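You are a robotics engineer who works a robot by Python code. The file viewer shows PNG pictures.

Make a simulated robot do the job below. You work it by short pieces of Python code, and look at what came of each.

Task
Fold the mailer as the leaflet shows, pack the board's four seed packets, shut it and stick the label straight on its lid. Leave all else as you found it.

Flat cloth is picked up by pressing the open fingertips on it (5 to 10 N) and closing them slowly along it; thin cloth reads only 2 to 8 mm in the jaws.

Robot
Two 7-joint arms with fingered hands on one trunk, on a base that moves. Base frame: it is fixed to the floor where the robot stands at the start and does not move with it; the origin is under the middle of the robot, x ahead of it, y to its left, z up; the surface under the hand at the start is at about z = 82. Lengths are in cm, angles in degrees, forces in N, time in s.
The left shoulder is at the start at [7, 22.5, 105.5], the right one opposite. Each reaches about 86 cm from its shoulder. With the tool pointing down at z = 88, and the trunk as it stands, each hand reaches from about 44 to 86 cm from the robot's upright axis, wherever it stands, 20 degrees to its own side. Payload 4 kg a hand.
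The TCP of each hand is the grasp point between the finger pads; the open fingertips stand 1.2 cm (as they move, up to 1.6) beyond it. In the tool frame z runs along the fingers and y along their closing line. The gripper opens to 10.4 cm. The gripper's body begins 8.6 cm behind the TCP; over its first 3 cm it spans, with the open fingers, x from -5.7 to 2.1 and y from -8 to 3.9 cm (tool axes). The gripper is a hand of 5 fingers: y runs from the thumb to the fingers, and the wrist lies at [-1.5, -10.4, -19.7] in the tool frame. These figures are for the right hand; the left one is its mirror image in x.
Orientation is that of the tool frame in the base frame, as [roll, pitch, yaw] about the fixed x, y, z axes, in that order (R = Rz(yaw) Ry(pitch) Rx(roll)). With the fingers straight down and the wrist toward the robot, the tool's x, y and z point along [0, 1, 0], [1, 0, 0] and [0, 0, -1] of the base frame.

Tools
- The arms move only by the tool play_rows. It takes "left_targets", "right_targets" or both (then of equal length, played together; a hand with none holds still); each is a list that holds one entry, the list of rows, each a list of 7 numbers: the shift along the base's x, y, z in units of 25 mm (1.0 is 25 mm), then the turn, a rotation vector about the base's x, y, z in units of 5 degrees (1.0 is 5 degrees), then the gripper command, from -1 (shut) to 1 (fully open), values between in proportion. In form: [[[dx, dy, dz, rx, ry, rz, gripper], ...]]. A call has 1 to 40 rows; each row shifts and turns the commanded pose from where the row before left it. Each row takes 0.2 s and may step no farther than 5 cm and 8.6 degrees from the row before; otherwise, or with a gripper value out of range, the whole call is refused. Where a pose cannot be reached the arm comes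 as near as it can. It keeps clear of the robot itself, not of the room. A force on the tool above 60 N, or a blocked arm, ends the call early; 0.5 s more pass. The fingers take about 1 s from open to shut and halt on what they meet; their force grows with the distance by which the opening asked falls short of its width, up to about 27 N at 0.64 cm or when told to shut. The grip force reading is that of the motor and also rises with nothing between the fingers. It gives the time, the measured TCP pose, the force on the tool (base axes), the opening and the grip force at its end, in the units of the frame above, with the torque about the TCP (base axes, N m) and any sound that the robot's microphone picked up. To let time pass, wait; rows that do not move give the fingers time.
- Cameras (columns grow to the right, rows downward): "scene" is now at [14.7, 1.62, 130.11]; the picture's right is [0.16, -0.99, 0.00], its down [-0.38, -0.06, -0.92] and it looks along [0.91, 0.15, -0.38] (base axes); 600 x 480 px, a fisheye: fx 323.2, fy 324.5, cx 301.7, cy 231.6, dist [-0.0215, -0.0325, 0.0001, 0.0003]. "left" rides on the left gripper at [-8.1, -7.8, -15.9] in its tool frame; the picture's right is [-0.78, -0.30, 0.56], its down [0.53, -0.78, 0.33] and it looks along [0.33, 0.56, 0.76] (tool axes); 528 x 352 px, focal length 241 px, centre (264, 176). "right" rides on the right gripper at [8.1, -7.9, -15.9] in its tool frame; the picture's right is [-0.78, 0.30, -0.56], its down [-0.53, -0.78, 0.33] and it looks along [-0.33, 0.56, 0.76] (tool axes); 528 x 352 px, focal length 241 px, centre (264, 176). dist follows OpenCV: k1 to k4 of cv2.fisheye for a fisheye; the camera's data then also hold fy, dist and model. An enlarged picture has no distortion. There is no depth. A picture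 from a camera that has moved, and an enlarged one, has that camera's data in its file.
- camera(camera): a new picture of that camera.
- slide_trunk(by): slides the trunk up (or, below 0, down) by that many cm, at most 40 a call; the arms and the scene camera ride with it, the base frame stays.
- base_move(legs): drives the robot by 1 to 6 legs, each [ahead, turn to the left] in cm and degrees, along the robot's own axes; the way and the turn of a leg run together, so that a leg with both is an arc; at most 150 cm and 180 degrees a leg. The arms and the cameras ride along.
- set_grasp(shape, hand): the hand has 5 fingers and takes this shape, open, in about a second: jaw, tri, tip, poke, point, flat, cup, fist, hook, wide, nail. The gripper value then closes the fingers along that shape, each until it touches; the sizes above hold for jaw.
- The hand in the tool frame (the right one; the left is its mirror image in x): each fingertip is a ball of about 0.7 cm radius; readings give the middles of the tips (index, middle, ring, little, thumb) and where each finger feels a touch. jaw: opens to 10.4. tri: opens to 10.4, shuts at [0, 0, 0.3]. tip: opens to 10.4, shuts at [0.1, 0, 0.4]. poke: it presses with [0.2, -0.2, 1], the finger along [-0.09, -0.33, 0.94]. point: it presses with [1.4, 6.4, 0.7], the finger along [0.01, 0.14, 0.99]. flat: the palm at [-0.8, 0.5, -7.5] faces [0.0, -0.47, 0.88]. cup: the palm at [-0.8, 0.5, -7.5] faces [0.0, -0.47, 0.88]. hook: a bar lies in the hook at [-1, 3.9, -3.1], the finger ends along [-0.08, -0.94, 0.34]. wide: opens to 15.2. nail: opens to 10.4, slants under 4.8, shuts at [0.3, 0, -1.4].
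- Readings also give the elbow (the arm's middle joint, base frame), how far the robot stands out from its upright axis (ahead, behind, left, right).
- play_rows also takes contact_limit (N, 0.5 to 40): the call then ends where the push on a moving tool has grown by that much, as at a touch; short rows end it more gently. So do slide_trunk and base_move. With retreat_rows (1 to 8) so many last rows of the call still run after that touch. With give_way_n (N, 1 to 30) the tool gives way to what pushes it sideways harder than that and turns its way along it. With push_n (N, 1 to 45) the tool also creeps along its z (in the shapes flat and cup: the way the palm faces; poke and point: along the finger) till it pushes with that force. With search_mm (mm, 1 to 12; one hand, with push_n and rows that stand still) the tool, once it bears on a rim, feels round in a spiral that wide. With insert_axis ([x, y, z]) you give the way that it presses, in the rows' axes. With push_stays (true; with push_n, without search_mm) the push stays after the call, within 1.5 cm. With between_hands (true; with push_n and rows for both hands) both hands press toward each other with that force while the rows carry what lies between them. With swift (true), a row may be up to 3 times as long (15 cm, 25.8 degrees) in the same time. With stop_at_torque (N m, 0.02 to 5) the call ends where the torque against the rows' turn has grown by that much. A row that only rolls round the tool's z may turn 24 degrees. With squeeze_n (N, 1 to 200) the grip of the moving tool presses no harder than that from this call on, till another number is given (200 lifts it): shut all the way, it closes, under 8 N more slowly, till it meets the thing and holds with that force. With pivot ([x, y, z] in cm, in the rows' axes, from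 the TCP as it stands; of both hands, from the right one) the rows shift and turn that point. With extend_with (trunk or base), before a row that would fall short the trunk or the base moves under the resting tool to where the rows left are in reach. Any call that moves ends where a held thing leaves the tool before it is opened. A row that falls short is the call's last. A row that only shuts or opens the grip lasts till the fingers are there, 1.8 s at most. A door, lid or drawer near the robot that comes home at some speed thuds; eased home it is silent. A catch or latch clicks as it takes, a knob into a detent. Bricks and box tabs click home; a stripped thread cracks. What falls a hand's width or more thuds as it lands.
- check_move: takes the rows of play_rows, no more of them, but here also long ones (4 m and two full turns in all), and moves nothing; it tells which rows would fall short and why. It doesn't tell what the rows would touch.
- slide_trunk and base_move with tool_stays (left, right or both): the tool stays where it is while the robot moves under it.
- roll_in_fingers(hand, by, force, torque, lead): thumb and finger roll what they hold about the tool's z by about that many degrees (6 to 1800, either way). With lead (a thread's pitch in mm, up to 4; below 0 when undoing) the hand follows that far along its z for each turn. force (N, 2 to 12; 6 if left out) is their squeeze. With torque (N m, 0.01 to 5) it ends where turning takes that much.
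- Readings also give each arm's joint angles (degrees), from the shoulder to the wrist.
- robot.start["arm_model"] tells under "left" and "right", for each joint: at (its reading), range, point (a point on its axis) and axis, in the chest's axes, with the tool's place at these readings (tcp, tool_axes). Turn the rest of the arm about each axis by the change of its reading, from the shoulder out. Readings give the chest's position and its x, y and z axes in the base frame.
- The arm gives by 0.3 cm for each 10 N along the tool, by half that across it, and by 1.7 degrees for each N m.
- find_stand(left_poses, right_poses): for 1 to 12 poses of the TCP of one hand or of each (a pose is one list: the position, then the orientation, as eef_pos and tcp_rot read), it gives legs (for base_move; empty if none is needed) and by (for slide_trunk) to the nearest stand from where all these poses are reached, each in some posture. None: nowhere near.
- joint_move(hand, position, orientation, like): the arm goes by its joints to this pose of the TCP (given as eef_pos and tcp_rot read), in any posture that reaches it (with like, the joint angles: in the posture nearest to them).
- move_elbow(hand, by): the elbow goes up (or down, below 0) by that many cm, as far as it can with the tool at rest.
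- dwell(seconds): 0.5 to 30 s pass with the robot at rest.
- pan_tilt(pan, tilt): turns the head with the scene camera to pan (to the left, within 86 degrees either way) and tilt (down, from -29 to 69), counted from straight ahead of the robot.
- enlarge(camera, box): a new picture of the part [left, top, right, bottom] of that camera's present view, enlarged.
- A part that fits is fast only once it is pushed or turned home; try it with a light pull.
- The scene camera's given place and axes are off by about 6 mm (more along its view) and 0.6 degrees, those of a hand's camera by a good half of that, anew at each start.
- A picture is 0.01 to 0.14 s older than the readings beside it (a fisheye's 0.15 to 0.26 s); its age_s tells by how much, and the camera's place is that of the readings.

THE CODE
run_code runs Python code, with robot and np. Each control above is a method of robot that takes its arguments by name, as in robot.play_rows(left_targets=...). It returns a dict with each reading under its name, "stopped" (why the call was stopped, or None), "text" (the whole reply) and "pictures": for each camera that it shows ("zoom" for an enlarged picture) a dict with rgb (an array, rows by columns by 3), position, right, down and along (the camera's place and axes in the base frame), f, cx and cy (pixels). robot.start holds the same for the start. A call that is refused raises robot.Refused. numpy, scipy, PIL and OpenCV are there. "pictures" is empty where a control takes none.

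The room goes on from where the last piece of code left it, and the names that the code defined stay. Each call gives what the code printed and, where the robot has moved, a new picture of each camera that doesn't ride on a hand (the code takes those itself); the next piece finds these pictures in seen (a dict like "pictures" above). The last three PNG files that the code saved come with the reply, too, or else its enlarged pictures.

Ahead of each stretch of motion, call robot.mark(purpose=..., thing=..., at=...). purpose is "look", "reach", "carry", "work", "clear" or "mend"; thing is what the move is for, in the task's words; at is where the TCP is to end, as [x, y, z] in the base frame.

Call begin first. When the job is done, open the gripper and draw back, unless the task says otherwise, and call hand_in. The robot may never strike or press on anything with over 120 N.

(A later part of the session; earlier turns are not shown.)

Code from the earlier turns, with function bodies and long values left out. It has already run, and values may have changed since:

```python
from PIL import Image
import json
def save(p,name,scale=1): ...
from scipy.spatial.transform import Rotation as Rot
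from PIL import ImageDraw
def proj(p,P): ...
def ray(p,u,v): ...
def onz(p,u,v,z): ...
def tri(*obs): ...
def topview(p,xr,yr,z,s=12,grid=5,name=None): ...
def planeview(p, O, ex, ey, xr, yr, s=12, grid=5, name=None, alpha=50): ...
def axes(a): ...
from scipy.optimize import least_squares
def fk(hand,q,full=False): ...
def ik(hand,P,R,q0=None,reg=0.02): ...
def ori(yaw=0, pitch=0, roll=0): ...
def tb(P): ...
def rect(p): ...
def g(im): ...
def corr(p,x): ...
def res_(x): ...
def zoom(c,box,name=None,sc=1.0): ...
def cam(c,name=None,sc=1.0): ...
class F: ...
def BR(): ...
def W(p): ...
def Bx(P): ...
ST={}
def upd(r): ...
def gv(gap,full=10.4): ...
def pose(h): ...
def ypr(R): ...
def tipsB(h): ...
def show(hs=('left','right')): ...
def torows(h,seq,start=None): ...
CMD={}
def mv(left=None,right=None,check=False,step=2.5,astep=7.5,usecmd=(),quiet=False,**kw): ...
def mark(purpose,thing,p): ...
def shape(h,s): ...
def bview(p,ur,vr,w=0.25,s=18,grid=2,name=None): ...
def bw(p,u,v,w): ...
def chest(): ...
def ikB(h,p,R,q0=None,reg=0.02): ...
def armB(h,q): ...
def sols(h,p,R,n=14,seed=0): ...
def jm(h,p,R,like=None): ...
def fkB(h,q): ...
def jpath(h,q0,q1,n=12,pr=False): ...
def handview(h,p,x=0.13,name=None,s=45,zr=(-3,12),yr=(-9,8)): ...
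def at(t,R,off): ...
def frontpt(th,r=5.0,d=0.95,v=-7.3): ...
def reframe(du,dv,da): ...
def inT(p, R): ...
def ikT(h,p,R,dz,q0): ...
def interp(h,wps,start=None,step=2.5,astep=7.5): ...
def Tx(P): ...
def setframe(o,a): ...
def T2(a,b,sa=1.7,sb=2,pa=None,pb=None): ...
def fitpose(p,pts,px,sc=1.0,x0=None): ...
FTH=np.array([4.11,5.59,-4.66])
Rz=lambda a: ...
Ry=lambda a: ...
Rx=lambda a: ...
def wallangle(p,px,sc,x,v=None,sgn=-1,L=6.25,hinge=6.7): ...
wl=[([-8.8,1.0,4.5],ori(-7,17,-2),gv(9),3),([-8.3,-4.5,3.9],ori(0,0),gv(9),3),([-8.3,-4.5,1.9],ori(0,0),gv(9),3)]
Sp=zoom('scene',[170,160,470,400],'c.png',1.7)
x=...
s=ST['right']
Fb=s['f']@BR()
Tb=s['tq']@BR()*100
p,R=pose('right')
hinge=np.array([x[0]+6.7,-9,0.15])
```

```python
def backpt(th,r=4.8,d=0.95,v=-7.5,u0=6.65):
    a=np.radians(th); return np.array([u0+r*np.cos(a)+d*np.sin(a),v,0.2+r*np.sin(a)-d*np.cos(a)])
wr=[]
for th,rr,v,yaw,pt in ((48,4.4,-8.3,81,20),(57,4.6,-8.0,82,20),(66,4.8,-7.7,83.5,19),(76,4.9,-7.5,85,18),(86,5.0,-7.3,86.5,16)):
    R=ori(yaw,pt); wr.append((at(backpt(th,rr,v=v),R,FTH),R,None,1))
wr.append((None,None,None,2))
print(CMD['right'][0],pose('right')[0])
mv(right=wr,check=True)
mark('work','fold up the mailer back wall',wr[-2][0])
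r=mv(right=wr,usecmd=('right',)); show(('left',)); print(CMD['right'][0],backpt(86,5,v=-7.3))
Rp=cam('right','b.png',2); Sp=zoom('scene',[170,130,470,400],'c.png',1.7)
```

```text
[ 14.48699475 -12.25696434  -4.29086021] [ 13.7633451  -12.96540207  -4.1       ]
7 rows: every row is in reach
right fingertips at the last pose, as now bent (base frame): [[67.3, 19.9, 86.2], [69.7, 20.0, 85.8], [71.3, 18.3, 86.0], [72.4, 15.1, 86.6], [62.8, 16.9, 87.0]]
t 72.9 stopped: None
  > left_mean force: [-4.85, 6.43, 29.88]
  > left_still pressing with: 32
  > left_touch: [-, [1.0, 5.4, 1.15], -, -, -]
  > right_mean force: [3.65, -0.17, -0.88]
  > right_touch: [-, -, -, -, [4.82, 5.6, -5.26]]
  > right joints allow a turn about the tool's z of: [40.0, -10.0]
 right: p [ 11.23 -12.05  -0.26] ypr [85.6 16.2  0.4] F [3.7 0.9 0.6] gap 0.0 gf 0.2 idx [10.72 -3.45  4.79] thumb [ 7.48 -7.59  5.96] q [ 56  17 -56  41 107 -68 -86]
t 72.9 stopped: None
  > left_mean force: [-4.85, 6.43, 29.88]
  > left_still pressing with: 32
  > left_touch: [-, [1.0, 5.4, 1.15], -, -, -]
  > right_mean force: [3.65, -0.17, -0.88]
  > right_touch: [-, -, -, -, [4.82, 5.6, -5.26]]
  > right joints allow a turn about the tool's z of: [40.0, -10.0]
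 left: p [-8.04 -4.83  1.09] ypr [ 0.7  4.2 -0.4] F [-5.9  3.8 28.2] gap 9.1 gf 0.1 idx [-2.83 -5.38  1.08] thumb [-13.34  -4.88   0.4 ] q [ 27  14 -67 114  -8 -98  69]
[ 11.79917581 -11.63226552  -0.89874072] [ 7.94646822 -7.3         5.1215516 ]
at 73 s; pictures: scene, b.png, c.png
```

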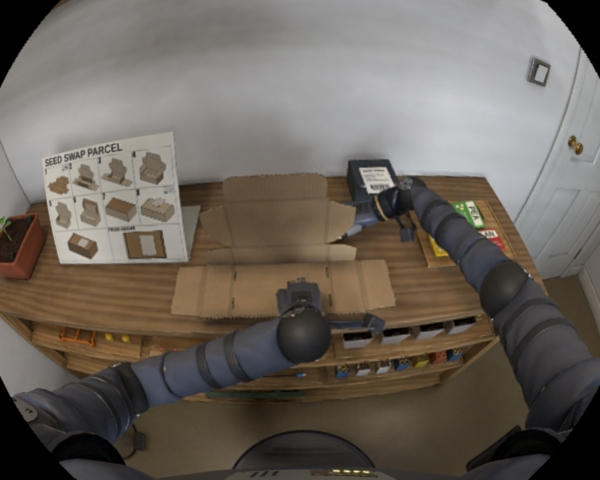

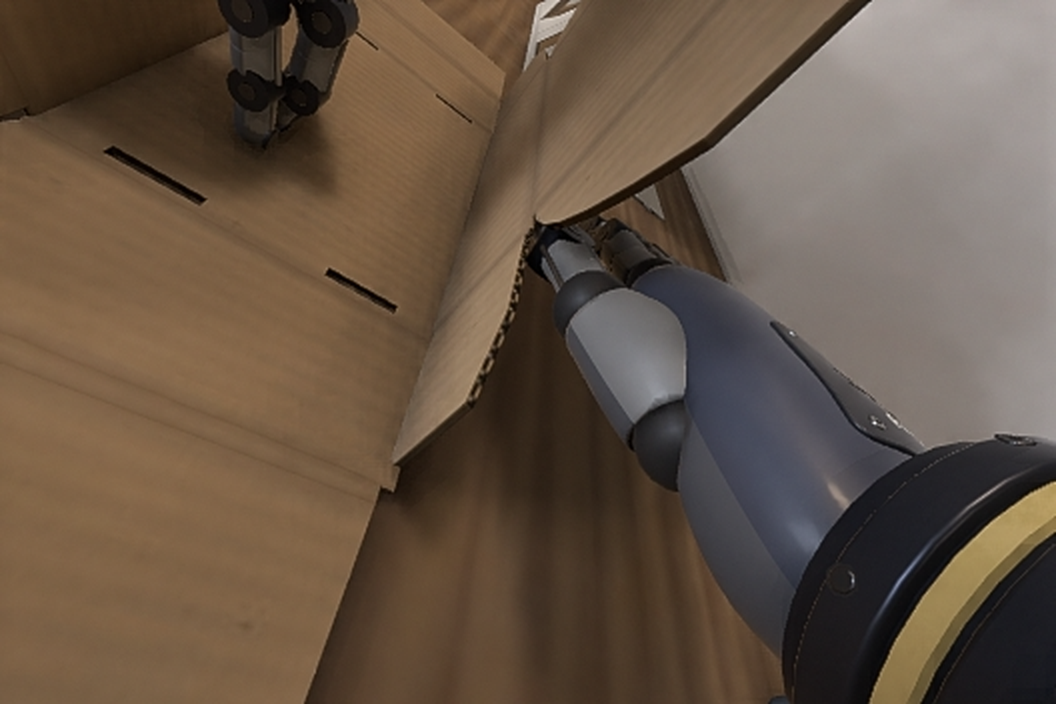

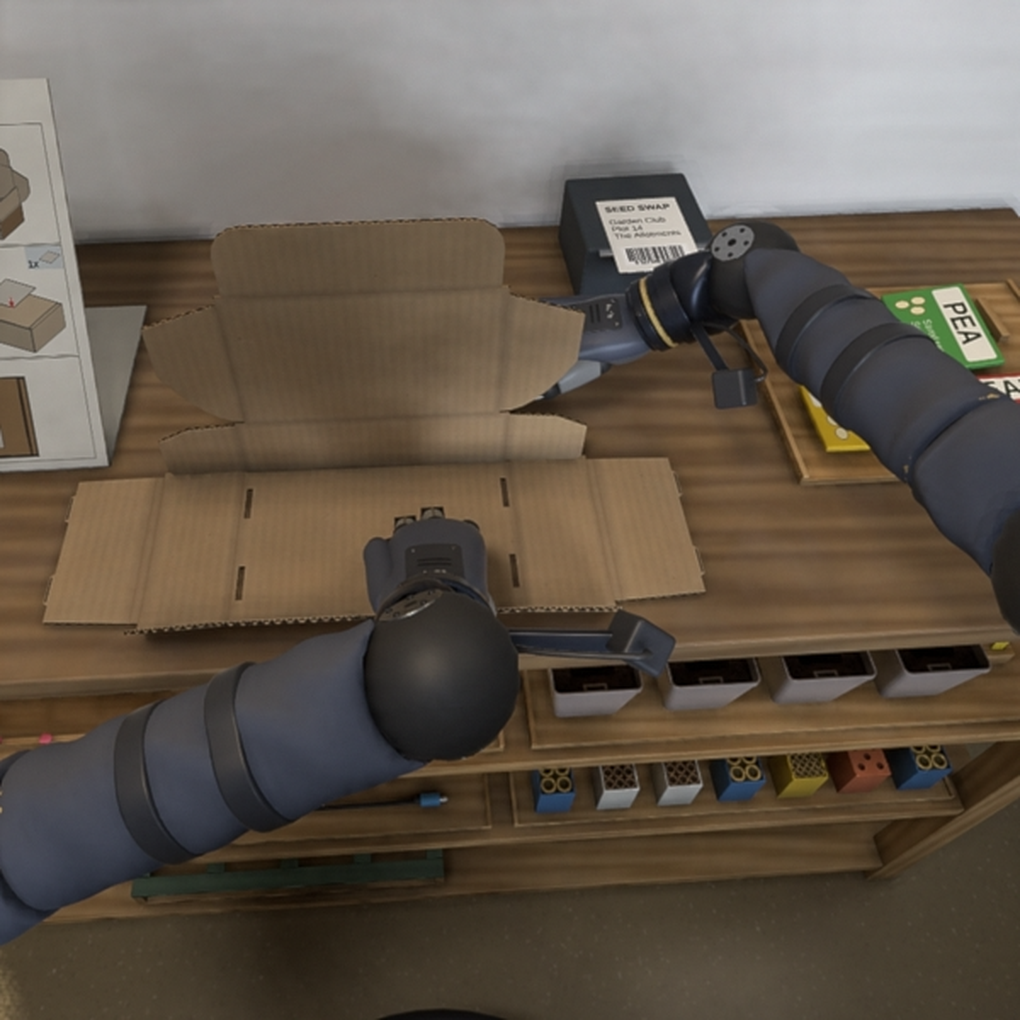

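```python
wr=[]
for th,rr,v,yaw,pt in ((100,5.5,-7.5,87,15),(109,5.3,-7.4,88,14),(118,5.2,-7.3,89,13),(126,5.2,-7.2,90,12),(134,5.2,-7.2,90,12)):
    R=ori(yaw,pt); wr.append((at(backpt(th,rr,d=0.9,v=v,u0=6.55),R,FTH),R,None,1))
wr.append((None,None,None,2))
mark('work','crease the mailer back wall',wr[-2][0])
r=mv(right=wr,contact_limit=9); show(('left',)); print(backpt(134,5.2,0.9,-7.2,6.55))
Rp=cam('right','b.png',2); Sp=zoom('scene',[170,130,470,400],'c.png',1.7)
```

```text
t 75.5 stopped: None
  > left_mean force: [-3.79, 5.88, 31.08]
  > left_still pressing with: 32
  > left_touch: [-, [1.09, 5.38, 1.14], -, -, -]
  > right_mean force: [2.9, -0.6, 1.19]
  > right_touch: [-, -, -, -, [4.59, 5.9, -4.01]]
  > right joints allow a turn about the tool's z of: [220.0, -30.0]
 right: p [  7.48 -11.79  -1.07] ypr [90.4 12.1 -0.1] F [3.3 0.9 1.5] gap 0.0 gf 0.1 idx [ 6.2  -2.92  3.35] thumb [ 3.46 -7.22  4.79] q [ 53  21 -59  54 103 -67 -81]
t 75.5 stopped: None
  > left_mean force: [-3.79, 5.88, 31.08]
  > left_still pressing with: 32
  > left_touch: [-, [1.09, 5.38, 1.14], -, -, -]
  > right_mean force: [2.9, -0.6, 1.19]
  > right_touch: [-, -, -, -, [4.59, 5.9, -4.01]]
  > right joints allow a turn about the tool's z of: [220.0, -30.0]
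 left: p [-8.04 -4.85  1.06] ypr [ 0.7  4.2 -0.4] F [-5.8  4.1 30.8] gap 9.1 gf 0.1 idx [-2.82 -5.4   1.05] thumb [-13.33  -4.9    0.37] q [ 27  15 -67 114  -8 -98  69]
[ 3.58518229 -7.2         4.5657595 ]
at 76 s; pictures: scene, b.png, c.png
```

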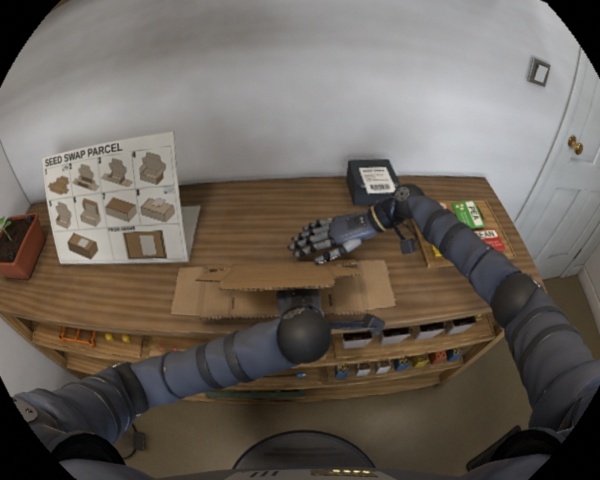

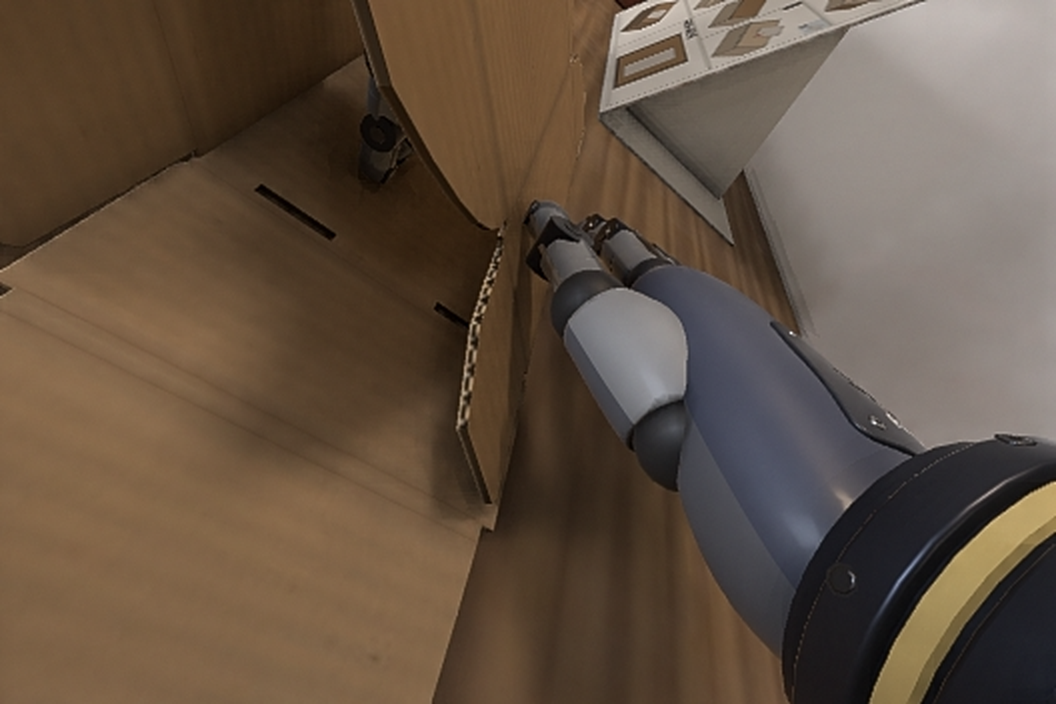

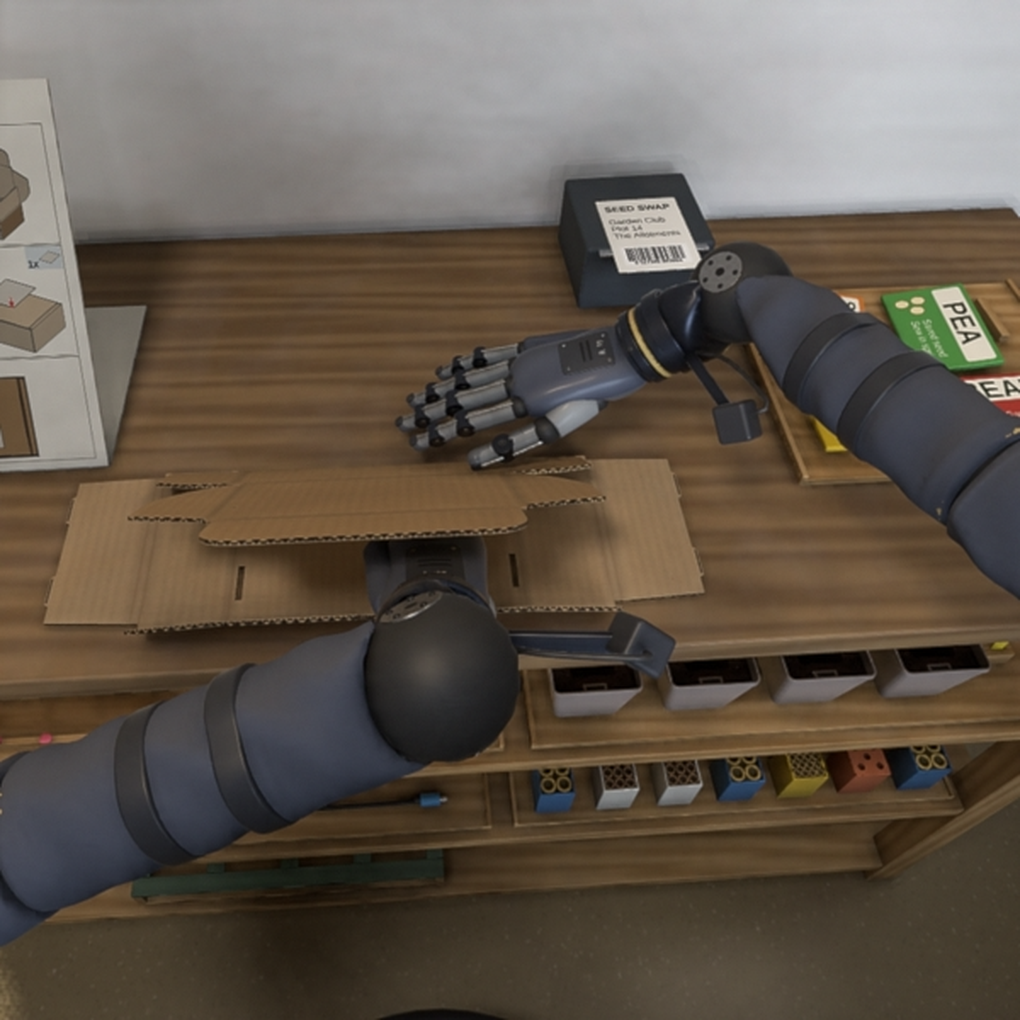

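```python
R=ori(90,12)
wr=[(at(backpt(th,5.2,0.9,-7.2,6.55),R,FTH),R,None,1) for th in (138,141,144,147,150)]
r=mv(right=wr,contact_limit=4); show(('left',))
t=tipsB('right')[4]; print('theta',np.degrees(np.arctan2(t[2]-0.2,t[0]-6.55)+np.arcsin(0.9/np.hypot(t[2]-0.2,t[0]-6.55))))
Rp=cam('right','b.png',2)
```

```text
t 76.7 stopped: stopped in row 3 (right hand): the force on the tool changed by as much as was asked; the commanded pose now lies on the row's line, as far along as the tool got
  > left_still pressing with: 32
  > left_touch: [-, [1.0, 5.4, 1.06], -, -, -]
  > right_touch: [-, -, -, -, [4.74, 5.86, -3.95]]
  > right joints allow a turn about the tool's z of: [220.0, -30.0]
  > stopped in row 3 (right hand): the force on the tool changed by as much as was asked; the commanded pose now lies on the row's line, as far along as the tool got
 right: p [  7.59 -11.75  -1.12] ypr [89.9 12.4  0.2] F [ 1.3 -0.2  2.7] gap 0.0 gf 0.1 idx [ 6.41 -2.9   3.35] thumb [ 3.51 -7.25  4.7 ] q [ 53  21 -58  54 103 -67 -81]
t 76.7 stopped: stopped in row 3 (right hand): the force on the tool changed by as much as was asked; the commanded pose now lies on the row's line, as far along as the tool got
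  > left_still pressing with: 32
  > left_touch: [-, [1.0, 5.4, 1.06], -, -, -]
  > right_touch: [-, -, -, -, [4.74, 5.86, -3.95]]
  > right joints allow a turn about the tool's z of: [220.0, -30.0]
  > stopped in row 3 (right hand): the force on the tool changed by as much as was asked; the commanded pose now lies on the row's line, as far along as the tool got
 left: p [-8.04 -4.86  1.06] ypr [ 0.7  4.2 -0.4] F [-6.   3.9 30.2] gap 9.1 gf 0.1 idx [-2.83 -5.42  1.05] thumb [-13.34  -4.91   0.37] q [ 27  15 -67 114  -8 -97  69]
theta 133.55350645835932
at 77 s; pictures: scene, b.png
```

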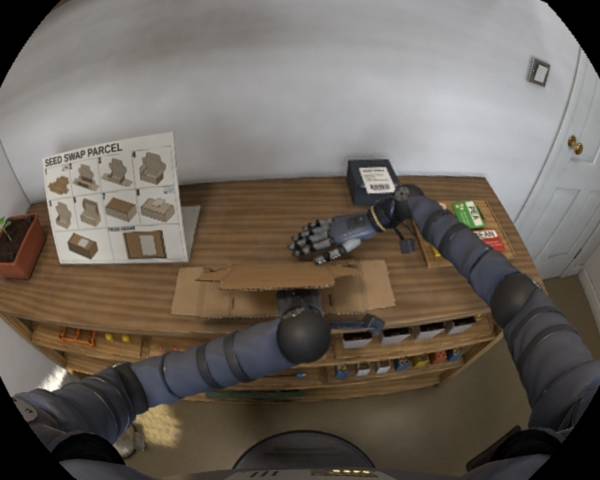

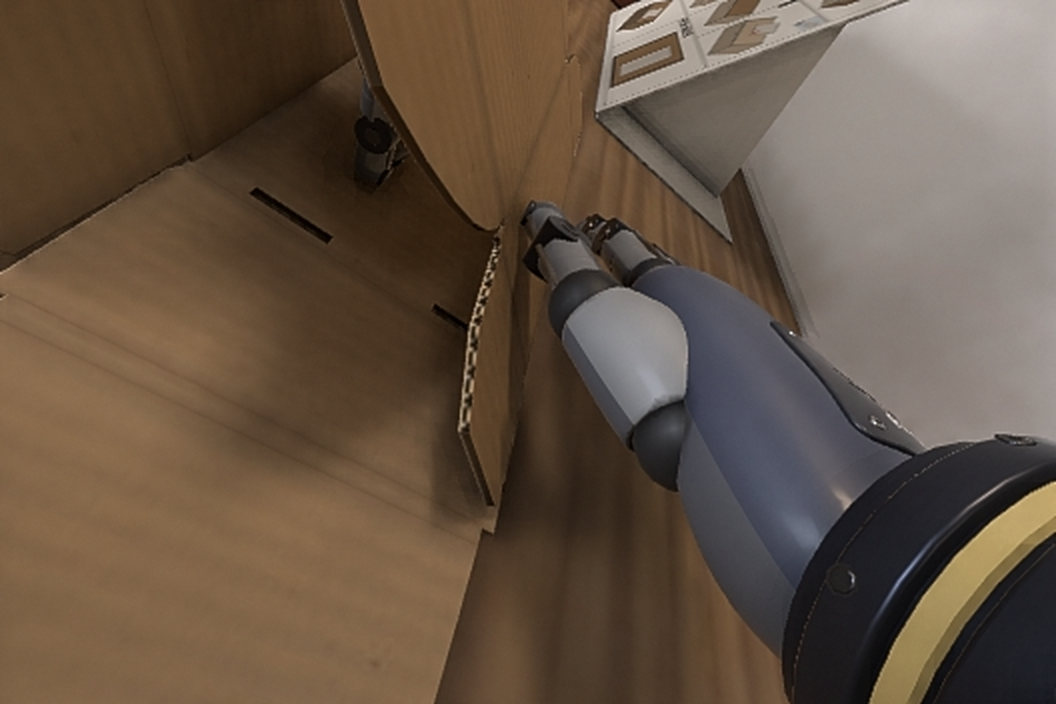

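```python
def meanF(r,h):
    for l in r['text'].split('\n'):
        if l.startswith(h+'_mean force'): return np.round(np.array(json.loads(l.split(':')[1]))@BR(),2)
for s in (1,2,1):
    r=upd(robot.dwell(seconds=s)); print(r['t'],meanF(r,'right'),np.round(ST['right']['f']@BR(),1),np.round(tipsB('right')[4],2))
print(r['text'])
```

```text
77.7 [ 1.18 -0.25  2.26] [ 1.  -0.1  1.4] [ 4.54 -7.07  4.58]
79.7 [2.47 0.18 1.68] [2.8 1.6 1.5] [ 4.25 -6.94  4.33]
80.7 [2.69 0.68 1.08] [ 1.9 -1.1  0.9] [ 4.2  -6.89  4.41]
t: 80.7
left_eef_pos: [48.36, 24.64, 83.03]
left_tcp_rot: [175.8, 0.4, 71.2]
left_ft_force: [-4.0, 5.7, 32.0]
left_mean force: [-2.84, 5.54, 30.22]
left_still pressing with: 32
left_torque: [-0.17, -1.68, 0.26]
left_finger_gap: 9.08
left_grip_force: 0.0
left_shape: jaw
left_fingertips: [[-0.62, 5.19, 0.4], [1.15, 5.12, 0.3], [2.82, 5.22, 0.13], [4.33, 5.13, -1.57], [0.02, -5.33, 0.3]]
left_touch: [-, [1.09, 5.38, 1.22], -, -, -]
left_joint angles: [27.1, 14.6, -66.9, 114.5, -7.9, -97.4, 69.4]
left_elbow: [41.22, 59.79, 93.03]
right_eef_pos: [60.82, 12.86, 80.65]
right_tcp_rot: [168.3, 0.2, 160.5]
right_ft_force: [1.4, -1.7, 0.9]
right_mean force: [2.76, -0.26, 1.08]
right_torque: [0.13, 0.14, -0.08]
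right_finger_gap: 0.0
right_grip_force: 0.1
right_shape: flat
right_fingertips: [[1.21, 9.6, -2.46], [-1.06, 10.59, -1.87], [-3.23, 9.78, -2.38], [-5.48, 7.58, -3.63], [3.54, 5.94, -4.66]]
right_touch: [-, -, -, -, [4.02, 6.19, -4.06]]
right_joint angles: [52.8, 20.9, -58.5, 53.1, 102.1, -67.1, -81.5]
right_elbow: [27.1, -1.58, 103.07]
trunk travel left (down, up): [-71.1, 22.9]
robot x, y, heading: [9.1, 41.31, -21.8]
stands out: [65.0, 27.0, 35.8, 40.5]
chest position: [8.94, 41.33, 121.63]
chest axes: [[0.9269, -0.3753, 0.0034], [0.3753, 0.9269, -0.0005], [-0.003, 0.0018, 1.0]]
head pan, tilt: [0.1, 48.0]
at 81 s; pictures: scene
```

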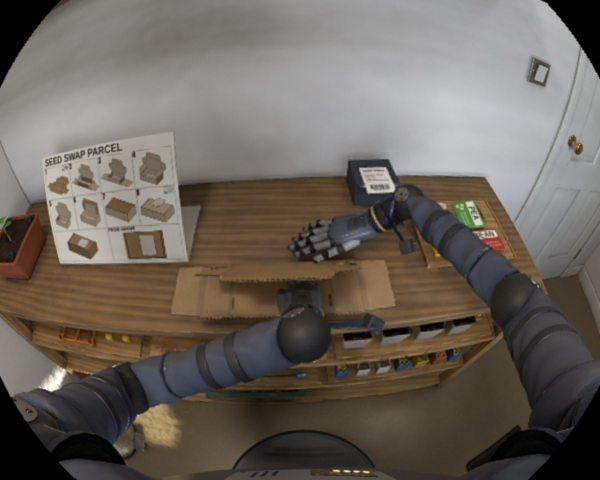

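```python
wr=[]
for th,yaw,pt in ((120,88,12),(104,86,13),(88,83,14),(74,80,14),(64,78,14)):
    R=ori(yaw,pt); wr.append((at(backpt(th,5.3,0.95,-7.4,6.55),R,FTH),R,None,1))
R=ori(76,13); wr.append((at([9.3,-15,7.5],R,FTH),R,None,2))
R=ori(68,10); wr.append((at([7,-23,12],R,FTH),R,None,2))
wr.append(([5,-27,10],ori(35,5,15),None,5))
mv(right=wr,check=True)
mark('clear','mailer back wall',wr[-1][0])
r=mv(right=wr); print(np.round(tipsB('right'),1))
Rp=cam('right','b.png',2); Sp=zoom('scene',[170,130,470,400],'c.png',1.7)
```

```text
15 rows: every row is in reach
right fingertips at the last pose, as now bent (base frame): [[62.1, 2.0, 95.1], [63.7, 0.3, 94.0], [63.5, -2.0, 93.9], [61.9, -5.0, 94.4], [58.0, 2.5, 97.6]]
t 85.4 stopped: None
  > left_still pressing with: 32
  > left_touch: [-, [1.05, 5.43, 1.25], -, -, -]
  > right joints allow a turn about the tool's z of: [190.0, -140.0]
 right: p [  5.23 -27.18   9.48] ypr [35.1  5.2 14.9] F [-1.3  0.6 -0.3] gap 0.0 gf 0.1 idx [ 12.69 -21.55  13.  ] thumb [  7.99 -22.14  15.47] q [ 50  55 -56  92  90 -50 -10]
[[ 12.7 -21.6  13. ]
 [ 14.7 -22.6  11.9]
 [ 15.3 -24.9  11.8]
 [ 14.8 -28.3  12.2]
 [  8.  -22.1  15.5]]
at 85 s; pictures: scene, b.png, c.png
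```

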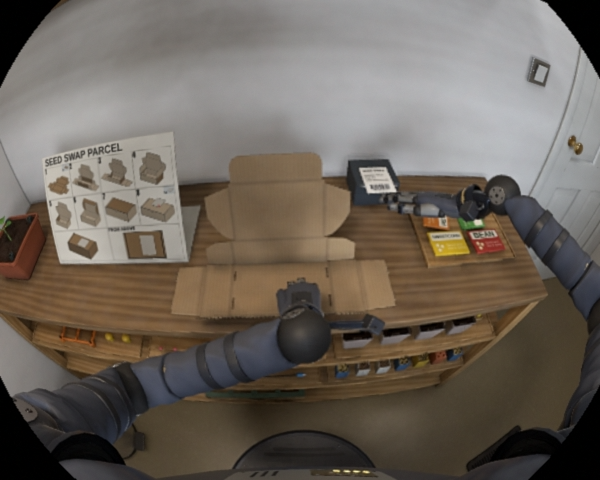

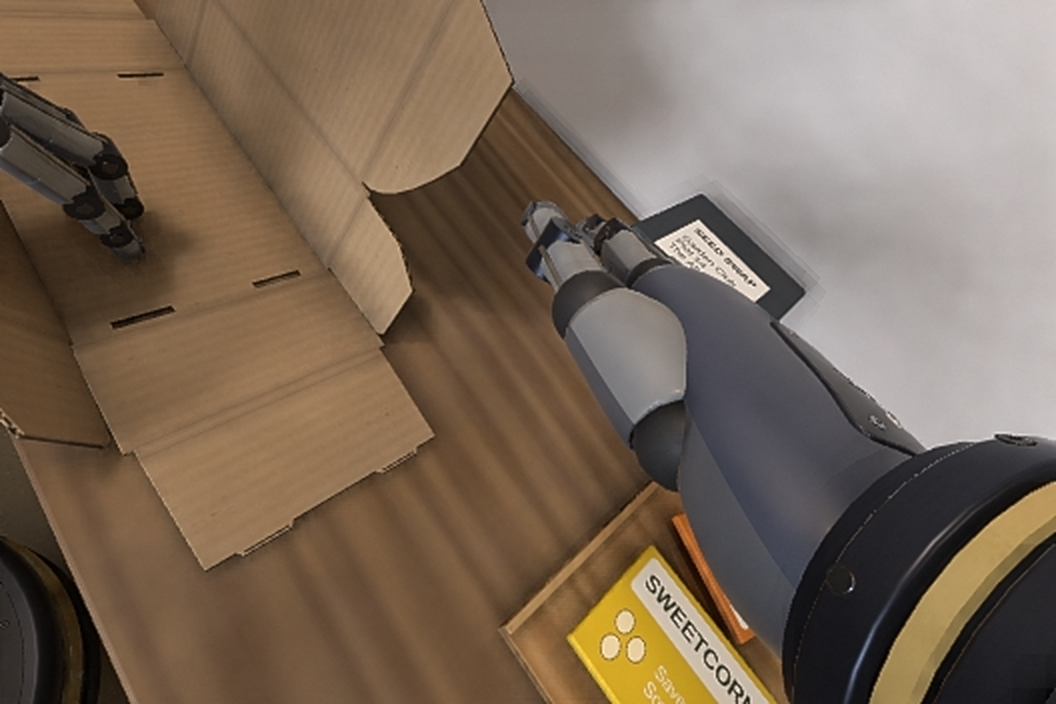

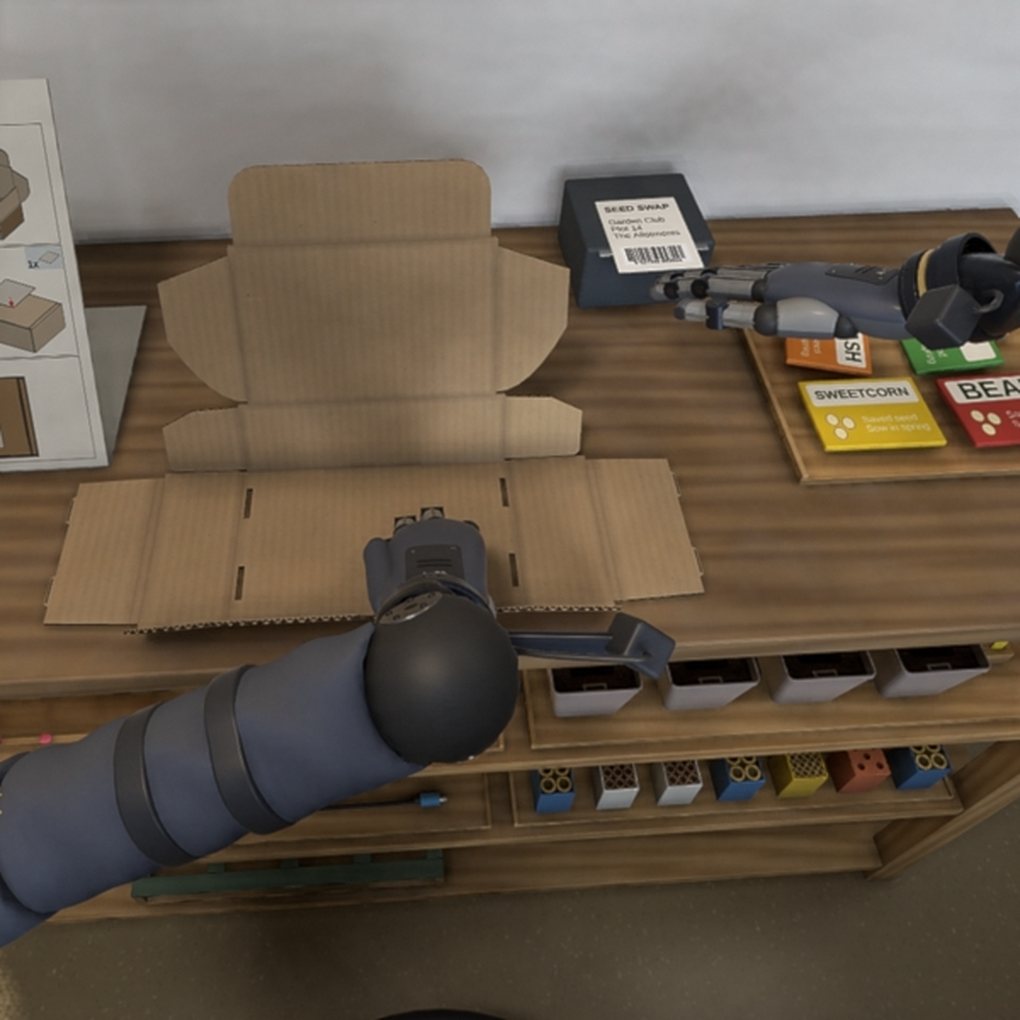

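```python
def Hm(R=np.eye(3),t=(0,0,0)):
    H=np.eye(4); H[:3,:3]=R; H[:3,3]=t; return H
def hinge(pt,axis,deg):
    R=Rot.from_rotvec(np.radians(deg)*np.asarray(axis,float)).as_matrix(); pt=np.asarray(pt,float); return Hm(R,pt-R@pt)
BX=dict(u=0,v=0,w=0,yaw=0,pitch=0,roll=0,front=65,back=75,lid=0,tuck=0,dl=0,dr=0,efl=0,efr=0,ebl=0,ebr=0,sl=0,sr=0,tl=0,tr=0,il=0,ir=0)
def frames(b):
    Z=0.0
    H=Hm(Rot.from_euler('ZYX',[b['yaw'],b['pitch'],b['roll']],degrees=True).as_matrix(),[b['u'],b['v'],b['w']+0.14]); f={'floor':H}
    f['front']=H@hinge([-6.7,0,Z],[0,1,0],b['front']); f['back']=H@hinge([6.7,0,Z],[0,-1,0],b['back'])
    f['lid']=f['back']@hinge([13.0,0,Z],[0,-1,0],b['lid']); f['tuck']=f['lid']@hinge([25.65,0,Z],[0,-1,0],b['tuck'])
    for s,n in ((1,'l'),(-1,'r')):
        f['d'+n]=f['lid']@hinge([0,s*9.6,Z],[s,0,0],b['d'+n])
        f['ef'+n]=f['front']@hinge([0,s*10.45,Z],[s,0,0],b['ef'+n]); f['eb'+n]=f['back']@hinge([0,s*10.45,Z],[s,0,0],b['eb'+n])
        f['s'+n]=H@hinge([0,s*10.8,Z],[s,0,0],b['s'+n]); f['t'+n]=f['s'+n]@hinge([0,s*17.05,Z],[s,0,0],b['t'+n]); f['i'+n]=f['t'+n]@hinge([0,s*17.7,Z],[s,0,0],b['i'+n])
    return f
POLY={'floor':[(6.7,10.8),(6.7,-10.8),(-6.7,-10.8),(-6.7,10.8)],'front':[(-6.7,10.45),(-13,10.45),(-13,-10.45),(-6.7,-10.45)],'back':[(6.7,10.45),(13,10.45),(13,-10.45),(6.7,-10.45)],
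 'lid':[(13,9.6),(25.65,9.6),(25.65,-9.6),(13,-9.6)],'tuck':[(25.65,9.15),(29.7,9.15),(31,8.6),(31.5,7.3),(31.5,-7.3),(31,-8.6),(29.7,-9.15),(25.65,-9.15)]}
for s,n in ((1,'l'),(-1,'r')):
    POLY['d'+n]=[(13.25,s*9.6),(13.7,s*11.0),(15,s*12.5),(18.8,s*15),(23.35,s*15),(25.05,s*9.6)]
    e=[(7.0,10.45),(7.0,16.3),(7.3,16.6),(11.3,16.6),(12.6,14.2),(12.9,10.45)]
    POLY['eb'+n]=[(a,s*c) for a,c in e]; POLY['ef'+n]=[(-a,s*c) for a,c in e]
    POLY['s'+n]=[(6.8,s*10.8),(6.8,s*17.05),(-6.8,s*17.05),(-6.8,s*10.8)]
    POLY['t'+n]=[(6.4,s*17.05),(6.4,s*17.7),(-6.4,s*17.7),(-6.4,s*17.05)]
    POLY['i'+n]=[(6.4,s*17.7),(6.05,s*23.85),(-6.05,s*23.85),(-6.4,s*17.7)]
def mp(b,panel,a,c,h=0.0,f=None):
    f=f or frames(b); return (f[panel]@np.array([a,c,h,1]))[:3]
def overlay(p,b,name,sc=1.7):
    im=Image.fromarray(p['rgb']).resize((int(p['rgb'].shape[1]*sc),int(p['rgb'].shape[0]*sc)),Image.LANCZOS); d=ImageDraw.Draw(im,'RGBA'); f=frames(b)
    for k,pl in POLY.items():
        uv=proj(p,W(np.array([mp(b,k,a,c,0,f) for a,c in pl+pl[:1]])))*sc
        for a,c in zip(uv[:-1],uv[1:]):
            if np.isfinite(a).all() and np.isfinite(c).all(): d.line([tuple(a),tuple(c)],fill=(0,255,255,150))
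    im.save(name)
def fitbox(keys,obs,b=None,pr=True):
    b=dict(BX if b is None else b)
    def f(x):
        bb=dict(b); bb.update(zip(keys,x)); fr=frames(bb); out=[]
        for p,sc,pan,pt,px in obs:
            P=W(mp(bb,pan,*pt,f=fr)); out+=list((proj(p,P)-np.array(px)/sc)*np.linalg.norm(P-p['position'])/p['f'])
        return np.array(out)
    s=least_squares(f,[b[k] for k in keys],loss='soft_l1',f_scale=0.15); b.update(zip(keys,s.x))
    if pr: print({k:round(float(b[k]),2) for k in keys},'res cm',np.round(np.hypot(s.fun[::2],s.fun[1::2]),2))
    return b
o=[(Sp,1.7,'floor',(3.52,10.2,.14),(249,503)),(Sp,1.7,'floor',(-3.52,10.2,.14),(240,582)),(Sp,1.7,'floor',(3.52,-10.2,.14),(505,491)),(Sp,1.7,'floor',(-3.52,-10.2,.14),(515,570)),
 (Sp,1.7,'il',(6.05,23.85,.14),(78,482)),(Sp,1.7,'il',(-6.05,23.85,.14),(44,622)),(Sp,1.7,'ir',(6.05,-23.85,.14),(667,458)),(Sp,1.7,'ir',(-6.05,-23.85,.14),(704,591)),
 (Rp,2,'floor',(3.52,-10.2,.14),(276,279)),(Rp,2,'floor',(-3.52,-10.2,.14),(142,317)),(Rp,2,'ir',(6.05,-23.85,.14),(434,436)),(Rp,2,'ir',(-6.05,-23.85,.14),(205,570)),
 (Sp,1.7,'lid',(25.65,9.6),(227,247)),(Sp,1.7,'lid',(25.65,-9.6),(497,238)),(Sp,1.7,'dl',(23.35,15),(158,283)),(Sp,1.7,'dr',(23.35,-15),(570,268)),(Rp,2,'dr',(23.35,-15),(513,83)),(Rp,2,'dr',(18.8,-15),(461,166)),
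 (Rp,2,'ebr',(11.3,-16.6),(412,290)),(Sp,1.7,'ebr',(11.3,-16.6),(582,410)),(Rp,2,'back',(13,-10.1),(366,187)),(Sp,1.7,'back',(13,-10.1),(502,393)),(Sp,1.7,'efl',(-11.3,16.6),(124,632)),(Rp,2,'efr',(-11.3,-16.6),(17,435))]
BX=fitbox(['u','v','yaw','back','lid','front','ebr'],o)
overlay(Sp,BX,'a.png'); overlay(Rp,BX,'b.png',2)
```

```text
{'u': -0.2, 'v': 0.64, 'yaw': 0.68, 'back': 70.42, 'lid': -0.38, 'front': 61.06, 'ebr': 1.05} res cm [0.07 0.05 0.08 0.06 0.23 0.12 0.14 0.19 0.26 0.22 0.19 0.04 0.26 0.18
 0.06 0.06 0.47 0.46 0.25 0.08 0.12 0.05 0.06 0.38]
at 85 s; pictures: a.png, b.png
```

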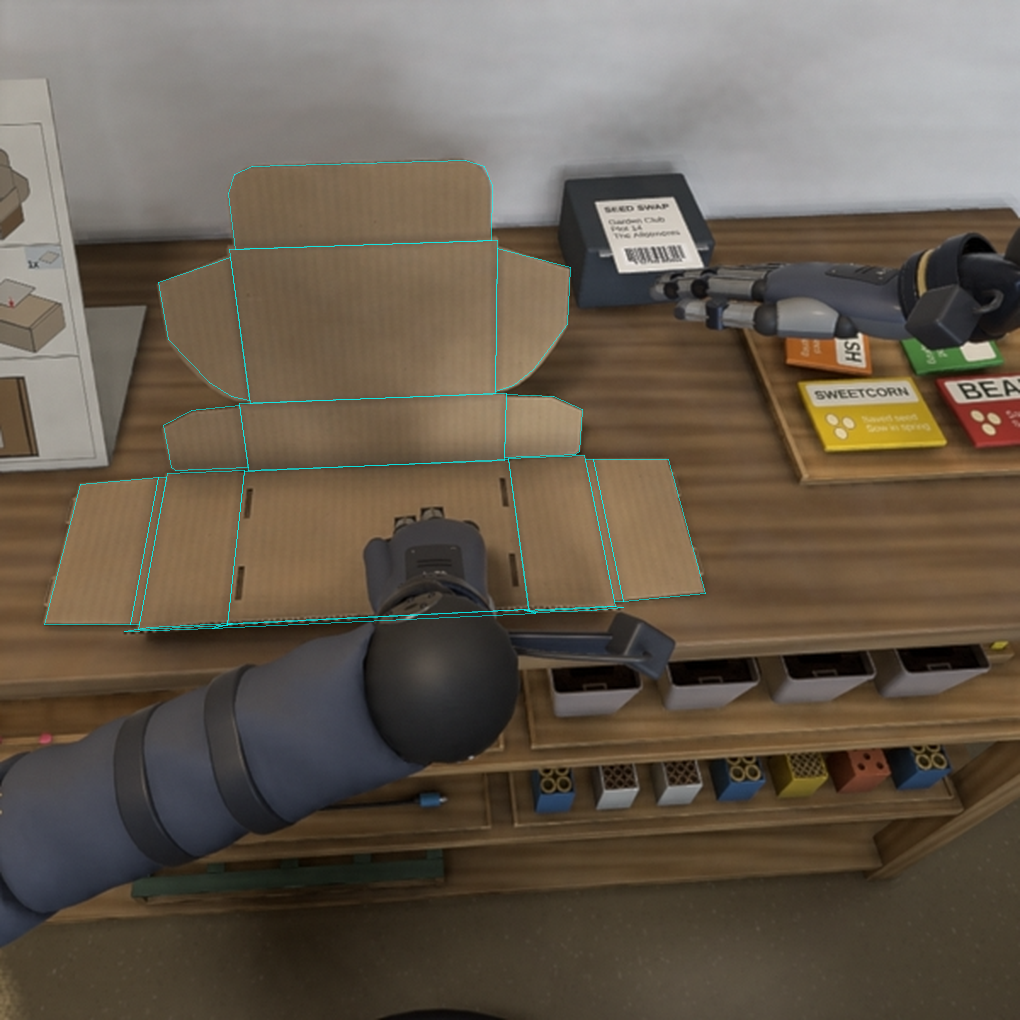

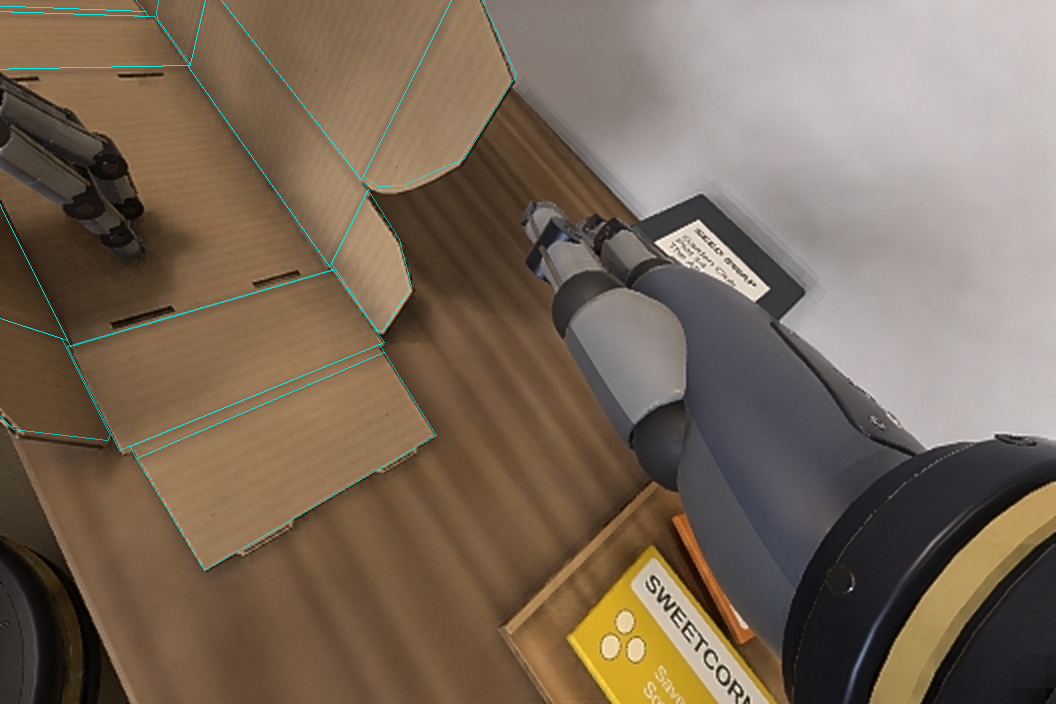

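```python
reframe(BX['u'],BX['v'],BX['yaw']); BX.update(u=0,v=0,yaw=0,ebr=0,lid=0)
mark('reach','mailer right back ear',[5,-17,4])
shape('right','jaw')
def JI(g,h='right'): return np.array([0.6 if h=='right' else -0.6,g/2+0.7,0.35])
def JT(g): return np.array([0,-g/2-0.7,0.25])
def earpt(which,phi,s=3.2,l=4.3,d=0.9,wall=None):
    b=dict(BX); b[which]=phi
    if wall is not None: b['front' if which[1]=='f' else 'back']=wall
    sg=1 if which[2]=='l' else -1
    return mp(b,which,(6.7+s)*(-1 if which[1]=='f' else 1),sg*(10.45+l),-d)
pl,_=pose('left'); CMD['left']=(pl+[-0.25,0.35,-1.75],ori(-0.7,0))
Re=ori(0,0,30)
wl=[(pl+[-0.3,0.3,3],None,None,2),([-7.5,-3,8.8],ori(-5),None,2),([-1.5,4,8.5],ori(-30),gv(7),4),([-0.8,5,2.6],ori(-35),gv(7),3)]
wr=[([6.5,-23,6],ori(10,0,25),gv(6),5),(at(earpt('ebr',0)+[1.3,-0.3,0],Re,JI(6)),Re,gv(6),6)]
print(earpt('ebr',0),earpt('ebr',90),earpt('ebr',135))
mv(left=wl,right=wr,check=True)
r=mv(left=wl,right=wr,usecmd=('left',))
Rp=cam('right','b.png',2); Sp=zoom('scene',[170,130,470,400],'c.png',1.7)
```

```text
[  8.62046523 -14.75         2.85326617] [  3.72123208 -11.35         4.59611285] [ 4.30824005 -8.04583694  4.38729141]
11 rows: every row is in reach
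left fingertips at the last pose, as now bent (base frame): [[60.5, 27.9, 82.0], [61.9, 28.8, 82.0], [63.3, 29.8, 82.3], [64.6, 30.7, 84.0], [54.9, 36.7, 82.9]]
right fingertips at the last pose, as now bent (base frame): [[64.0, 9.1, 85.1], [63.7, 7.7, 84.0], [63.6, 6.0, 83.6], [62.1, 4.0, 84.4], [53.2, 12.9, 85.1]]
t 89.8 stopped: None
  > left joints allow a turn about the tool's z of: [200.0, -90.0]
  > right joints allow a turn about the tool's z of: [160.0, -20.0]
 left: p [-0.59  4.78  2.32] ypr [-35.    0.2  -0.4] F [-0.9  0.1  0.9] gap 7.04 gf 0.0 idx [2.55 1.92 1.89] thumb [-4.12  7.25  2.01] q [ 31  37 -50 113  33 -68  25]
 right: p [  6.03 -15.7    2.88] ypr [-0.2 -0.2 30.1] F [-0.1 -0.7  0.1] gap 6.11 gf 0.0 idx [  9.72 -15.03   2.82] thumb [  2.18 -15.6    2.61] q [ 41  42 -59  98  45 -44  58]
at 90 s; pictures: scene, b.png, c.png
```

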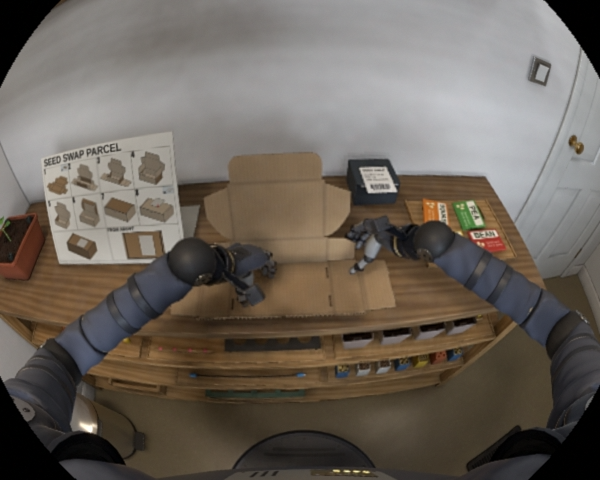

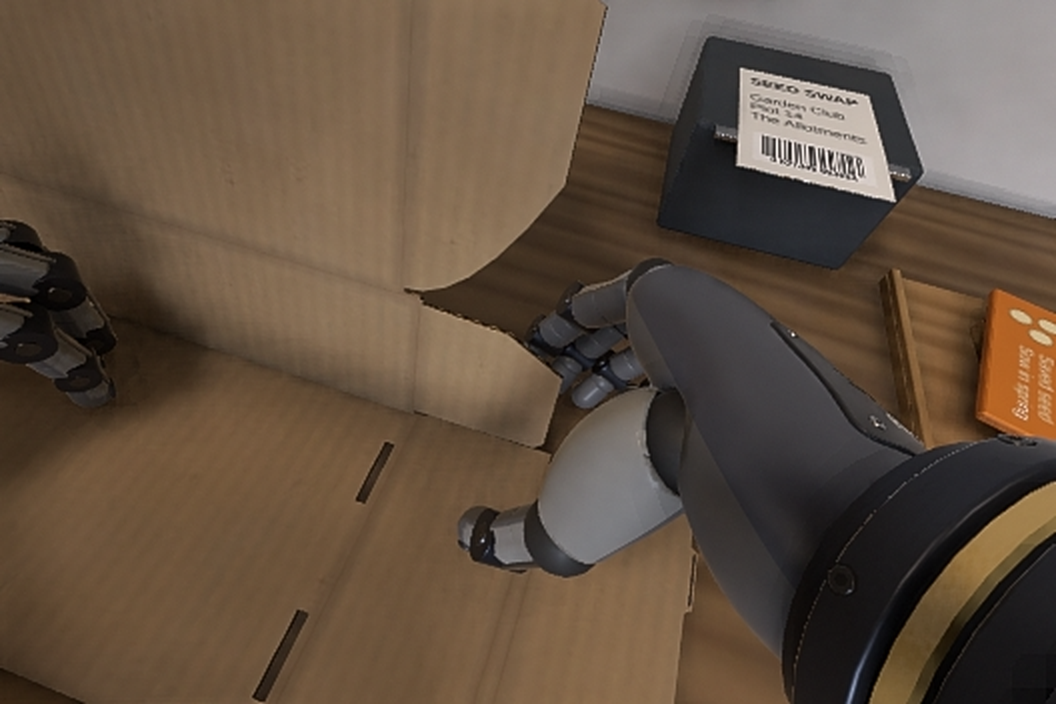

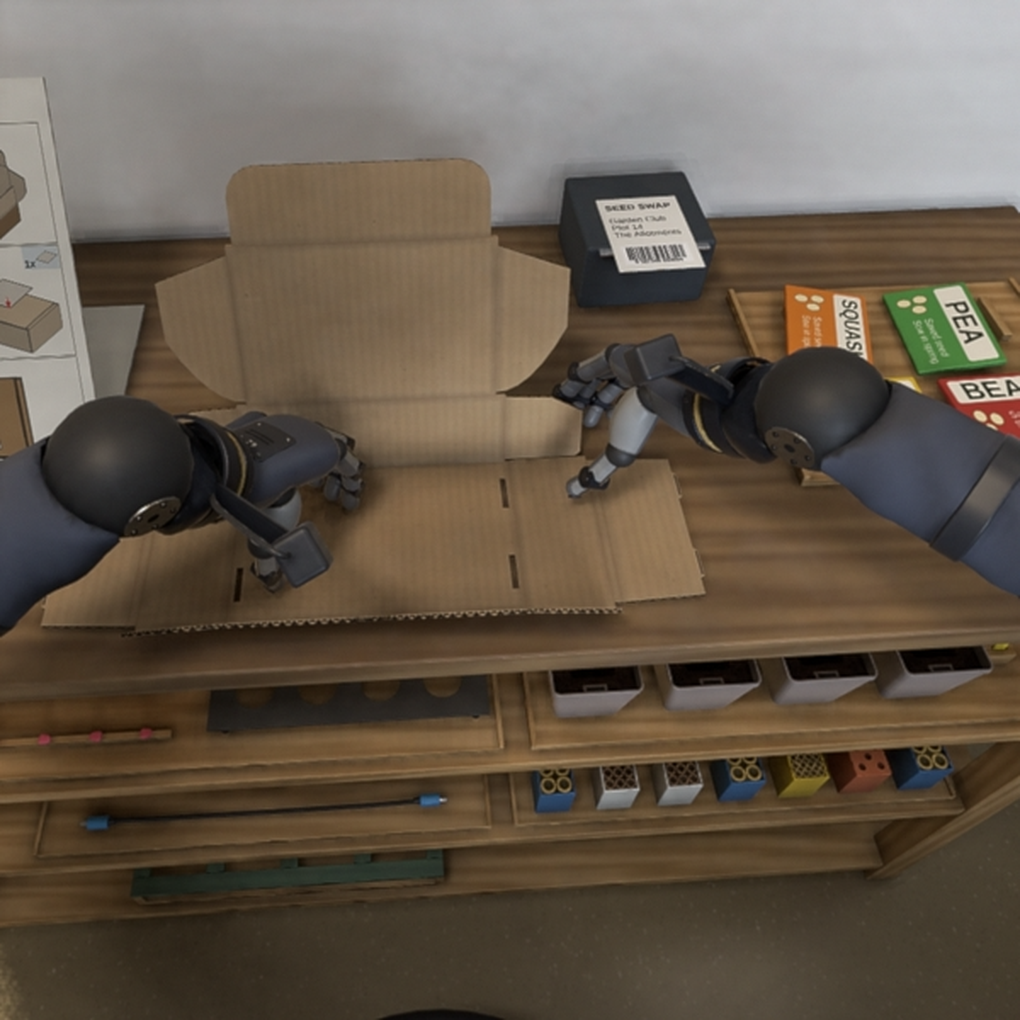

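```python
mark('work','hold the mailer floor down',[-0.6,4.8,1.4])
r=mv(left=[([-0.6,4.8,1.5],None,None,1),(None,None,None,5)],push_n=24,push_stays=True)
wr=[]
for phi,wl_ in ((0,74),(18,80),(38,84),(58,84),(78,82),(98,78),(116,75),(130,73),(139,72)):
    wr.append((at(earpt('ebr',phi,s=2.8,l=4.3,d=0.85,wall=wl_),Re,JI(6)),Re,None,1))
wr.append((None,None,None,2))
mark('work','fold in the mailer right back ear',wr[-2][0])
r=mv(right=wr); show(('left',))
Rp=cam('right','b.png',2); Sp=zoom('scene',[170,130,470,400],'c.png',1.7)
```

```text
t 91.5 stopped: None
  > left_mean force: [0.2, 1.13, 22.22]
  > left_still pressing with: 24
  > left_touch: [-, [1.02, 3.95, 1.08], -, -, [-0.4, -4.84, 1.13]]
  > right_mean force: [-0.08, -0.04, -0.06]
  > left joints allow a turn about the tool's z of: [200.0, -90.0]
 left: p [-0.52  4.64  1.31] ypr [-35.    0.5  -0.3] F [-2.6  1.5 24.2] gap 6.84 gf 0.0 idx [2.58 1.74 1.02] thumb [-4.18  7.19  1.01] q [ 31  36 -51 112  32 -66  24]
t 95.0 stopped: None
  > left_mean force: [-1.48, 2.79, 23.3]
  > left_still pressing with: 24
  > left_touch: [[-1.1, 4.16, 1.24], [0.96, 3.9, 1.13], -, -, [-0.24, -4.69, 1.19]]
  > right_mean force: [-0.38, -0.24, 0.29]
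  > right_touch: [[1.01, 4.04, 1.18], -, -, -, -]
  > right joints allow a turn about the tool's z of: [130.0, -30.0]
 right: p [ 0.96 -8.39  3.72] ypr [-0.1 -0.  30.3] F [ 0.3 -0.4 -1.1] gap 6.04 gf 0.0 idx [ 4.65 -7.72  3.67] thumb [-2.89 -8.29  3.44] q [ 36  36 -59 109  30 -54  71]
t 95.0 stopped: None
  > left_mean force: [-1.48, 2.79, 23.3]
  > left_still pressing with: 24
  > left_touch: [[-1.1, 4.16, 1.24], [0.96, 3.9, 1.13], -, -, [-0.24, -4.69, 1.19]]
  > right_mean force: [-0.38, -0.24, 0.29]
  > right_touch: [[1.01, 4.04, 1.18], -, -, -, -]
  > right joints allow a turn about the tool's z of: [130.0, -30.0]
 left: p [-0.7   4.55  1.37] ypr [-35.    0.5  -0.5] F [-2.5  1.1 22.6] gap 6.44 gf 1.7 idx [2.13 1.94 1.04] thumb [-4.08  7.09  1.13] q [ 30  37 -51 112  33 -66  24]
at 95 s; pictures: scene, b.png, c.png
```

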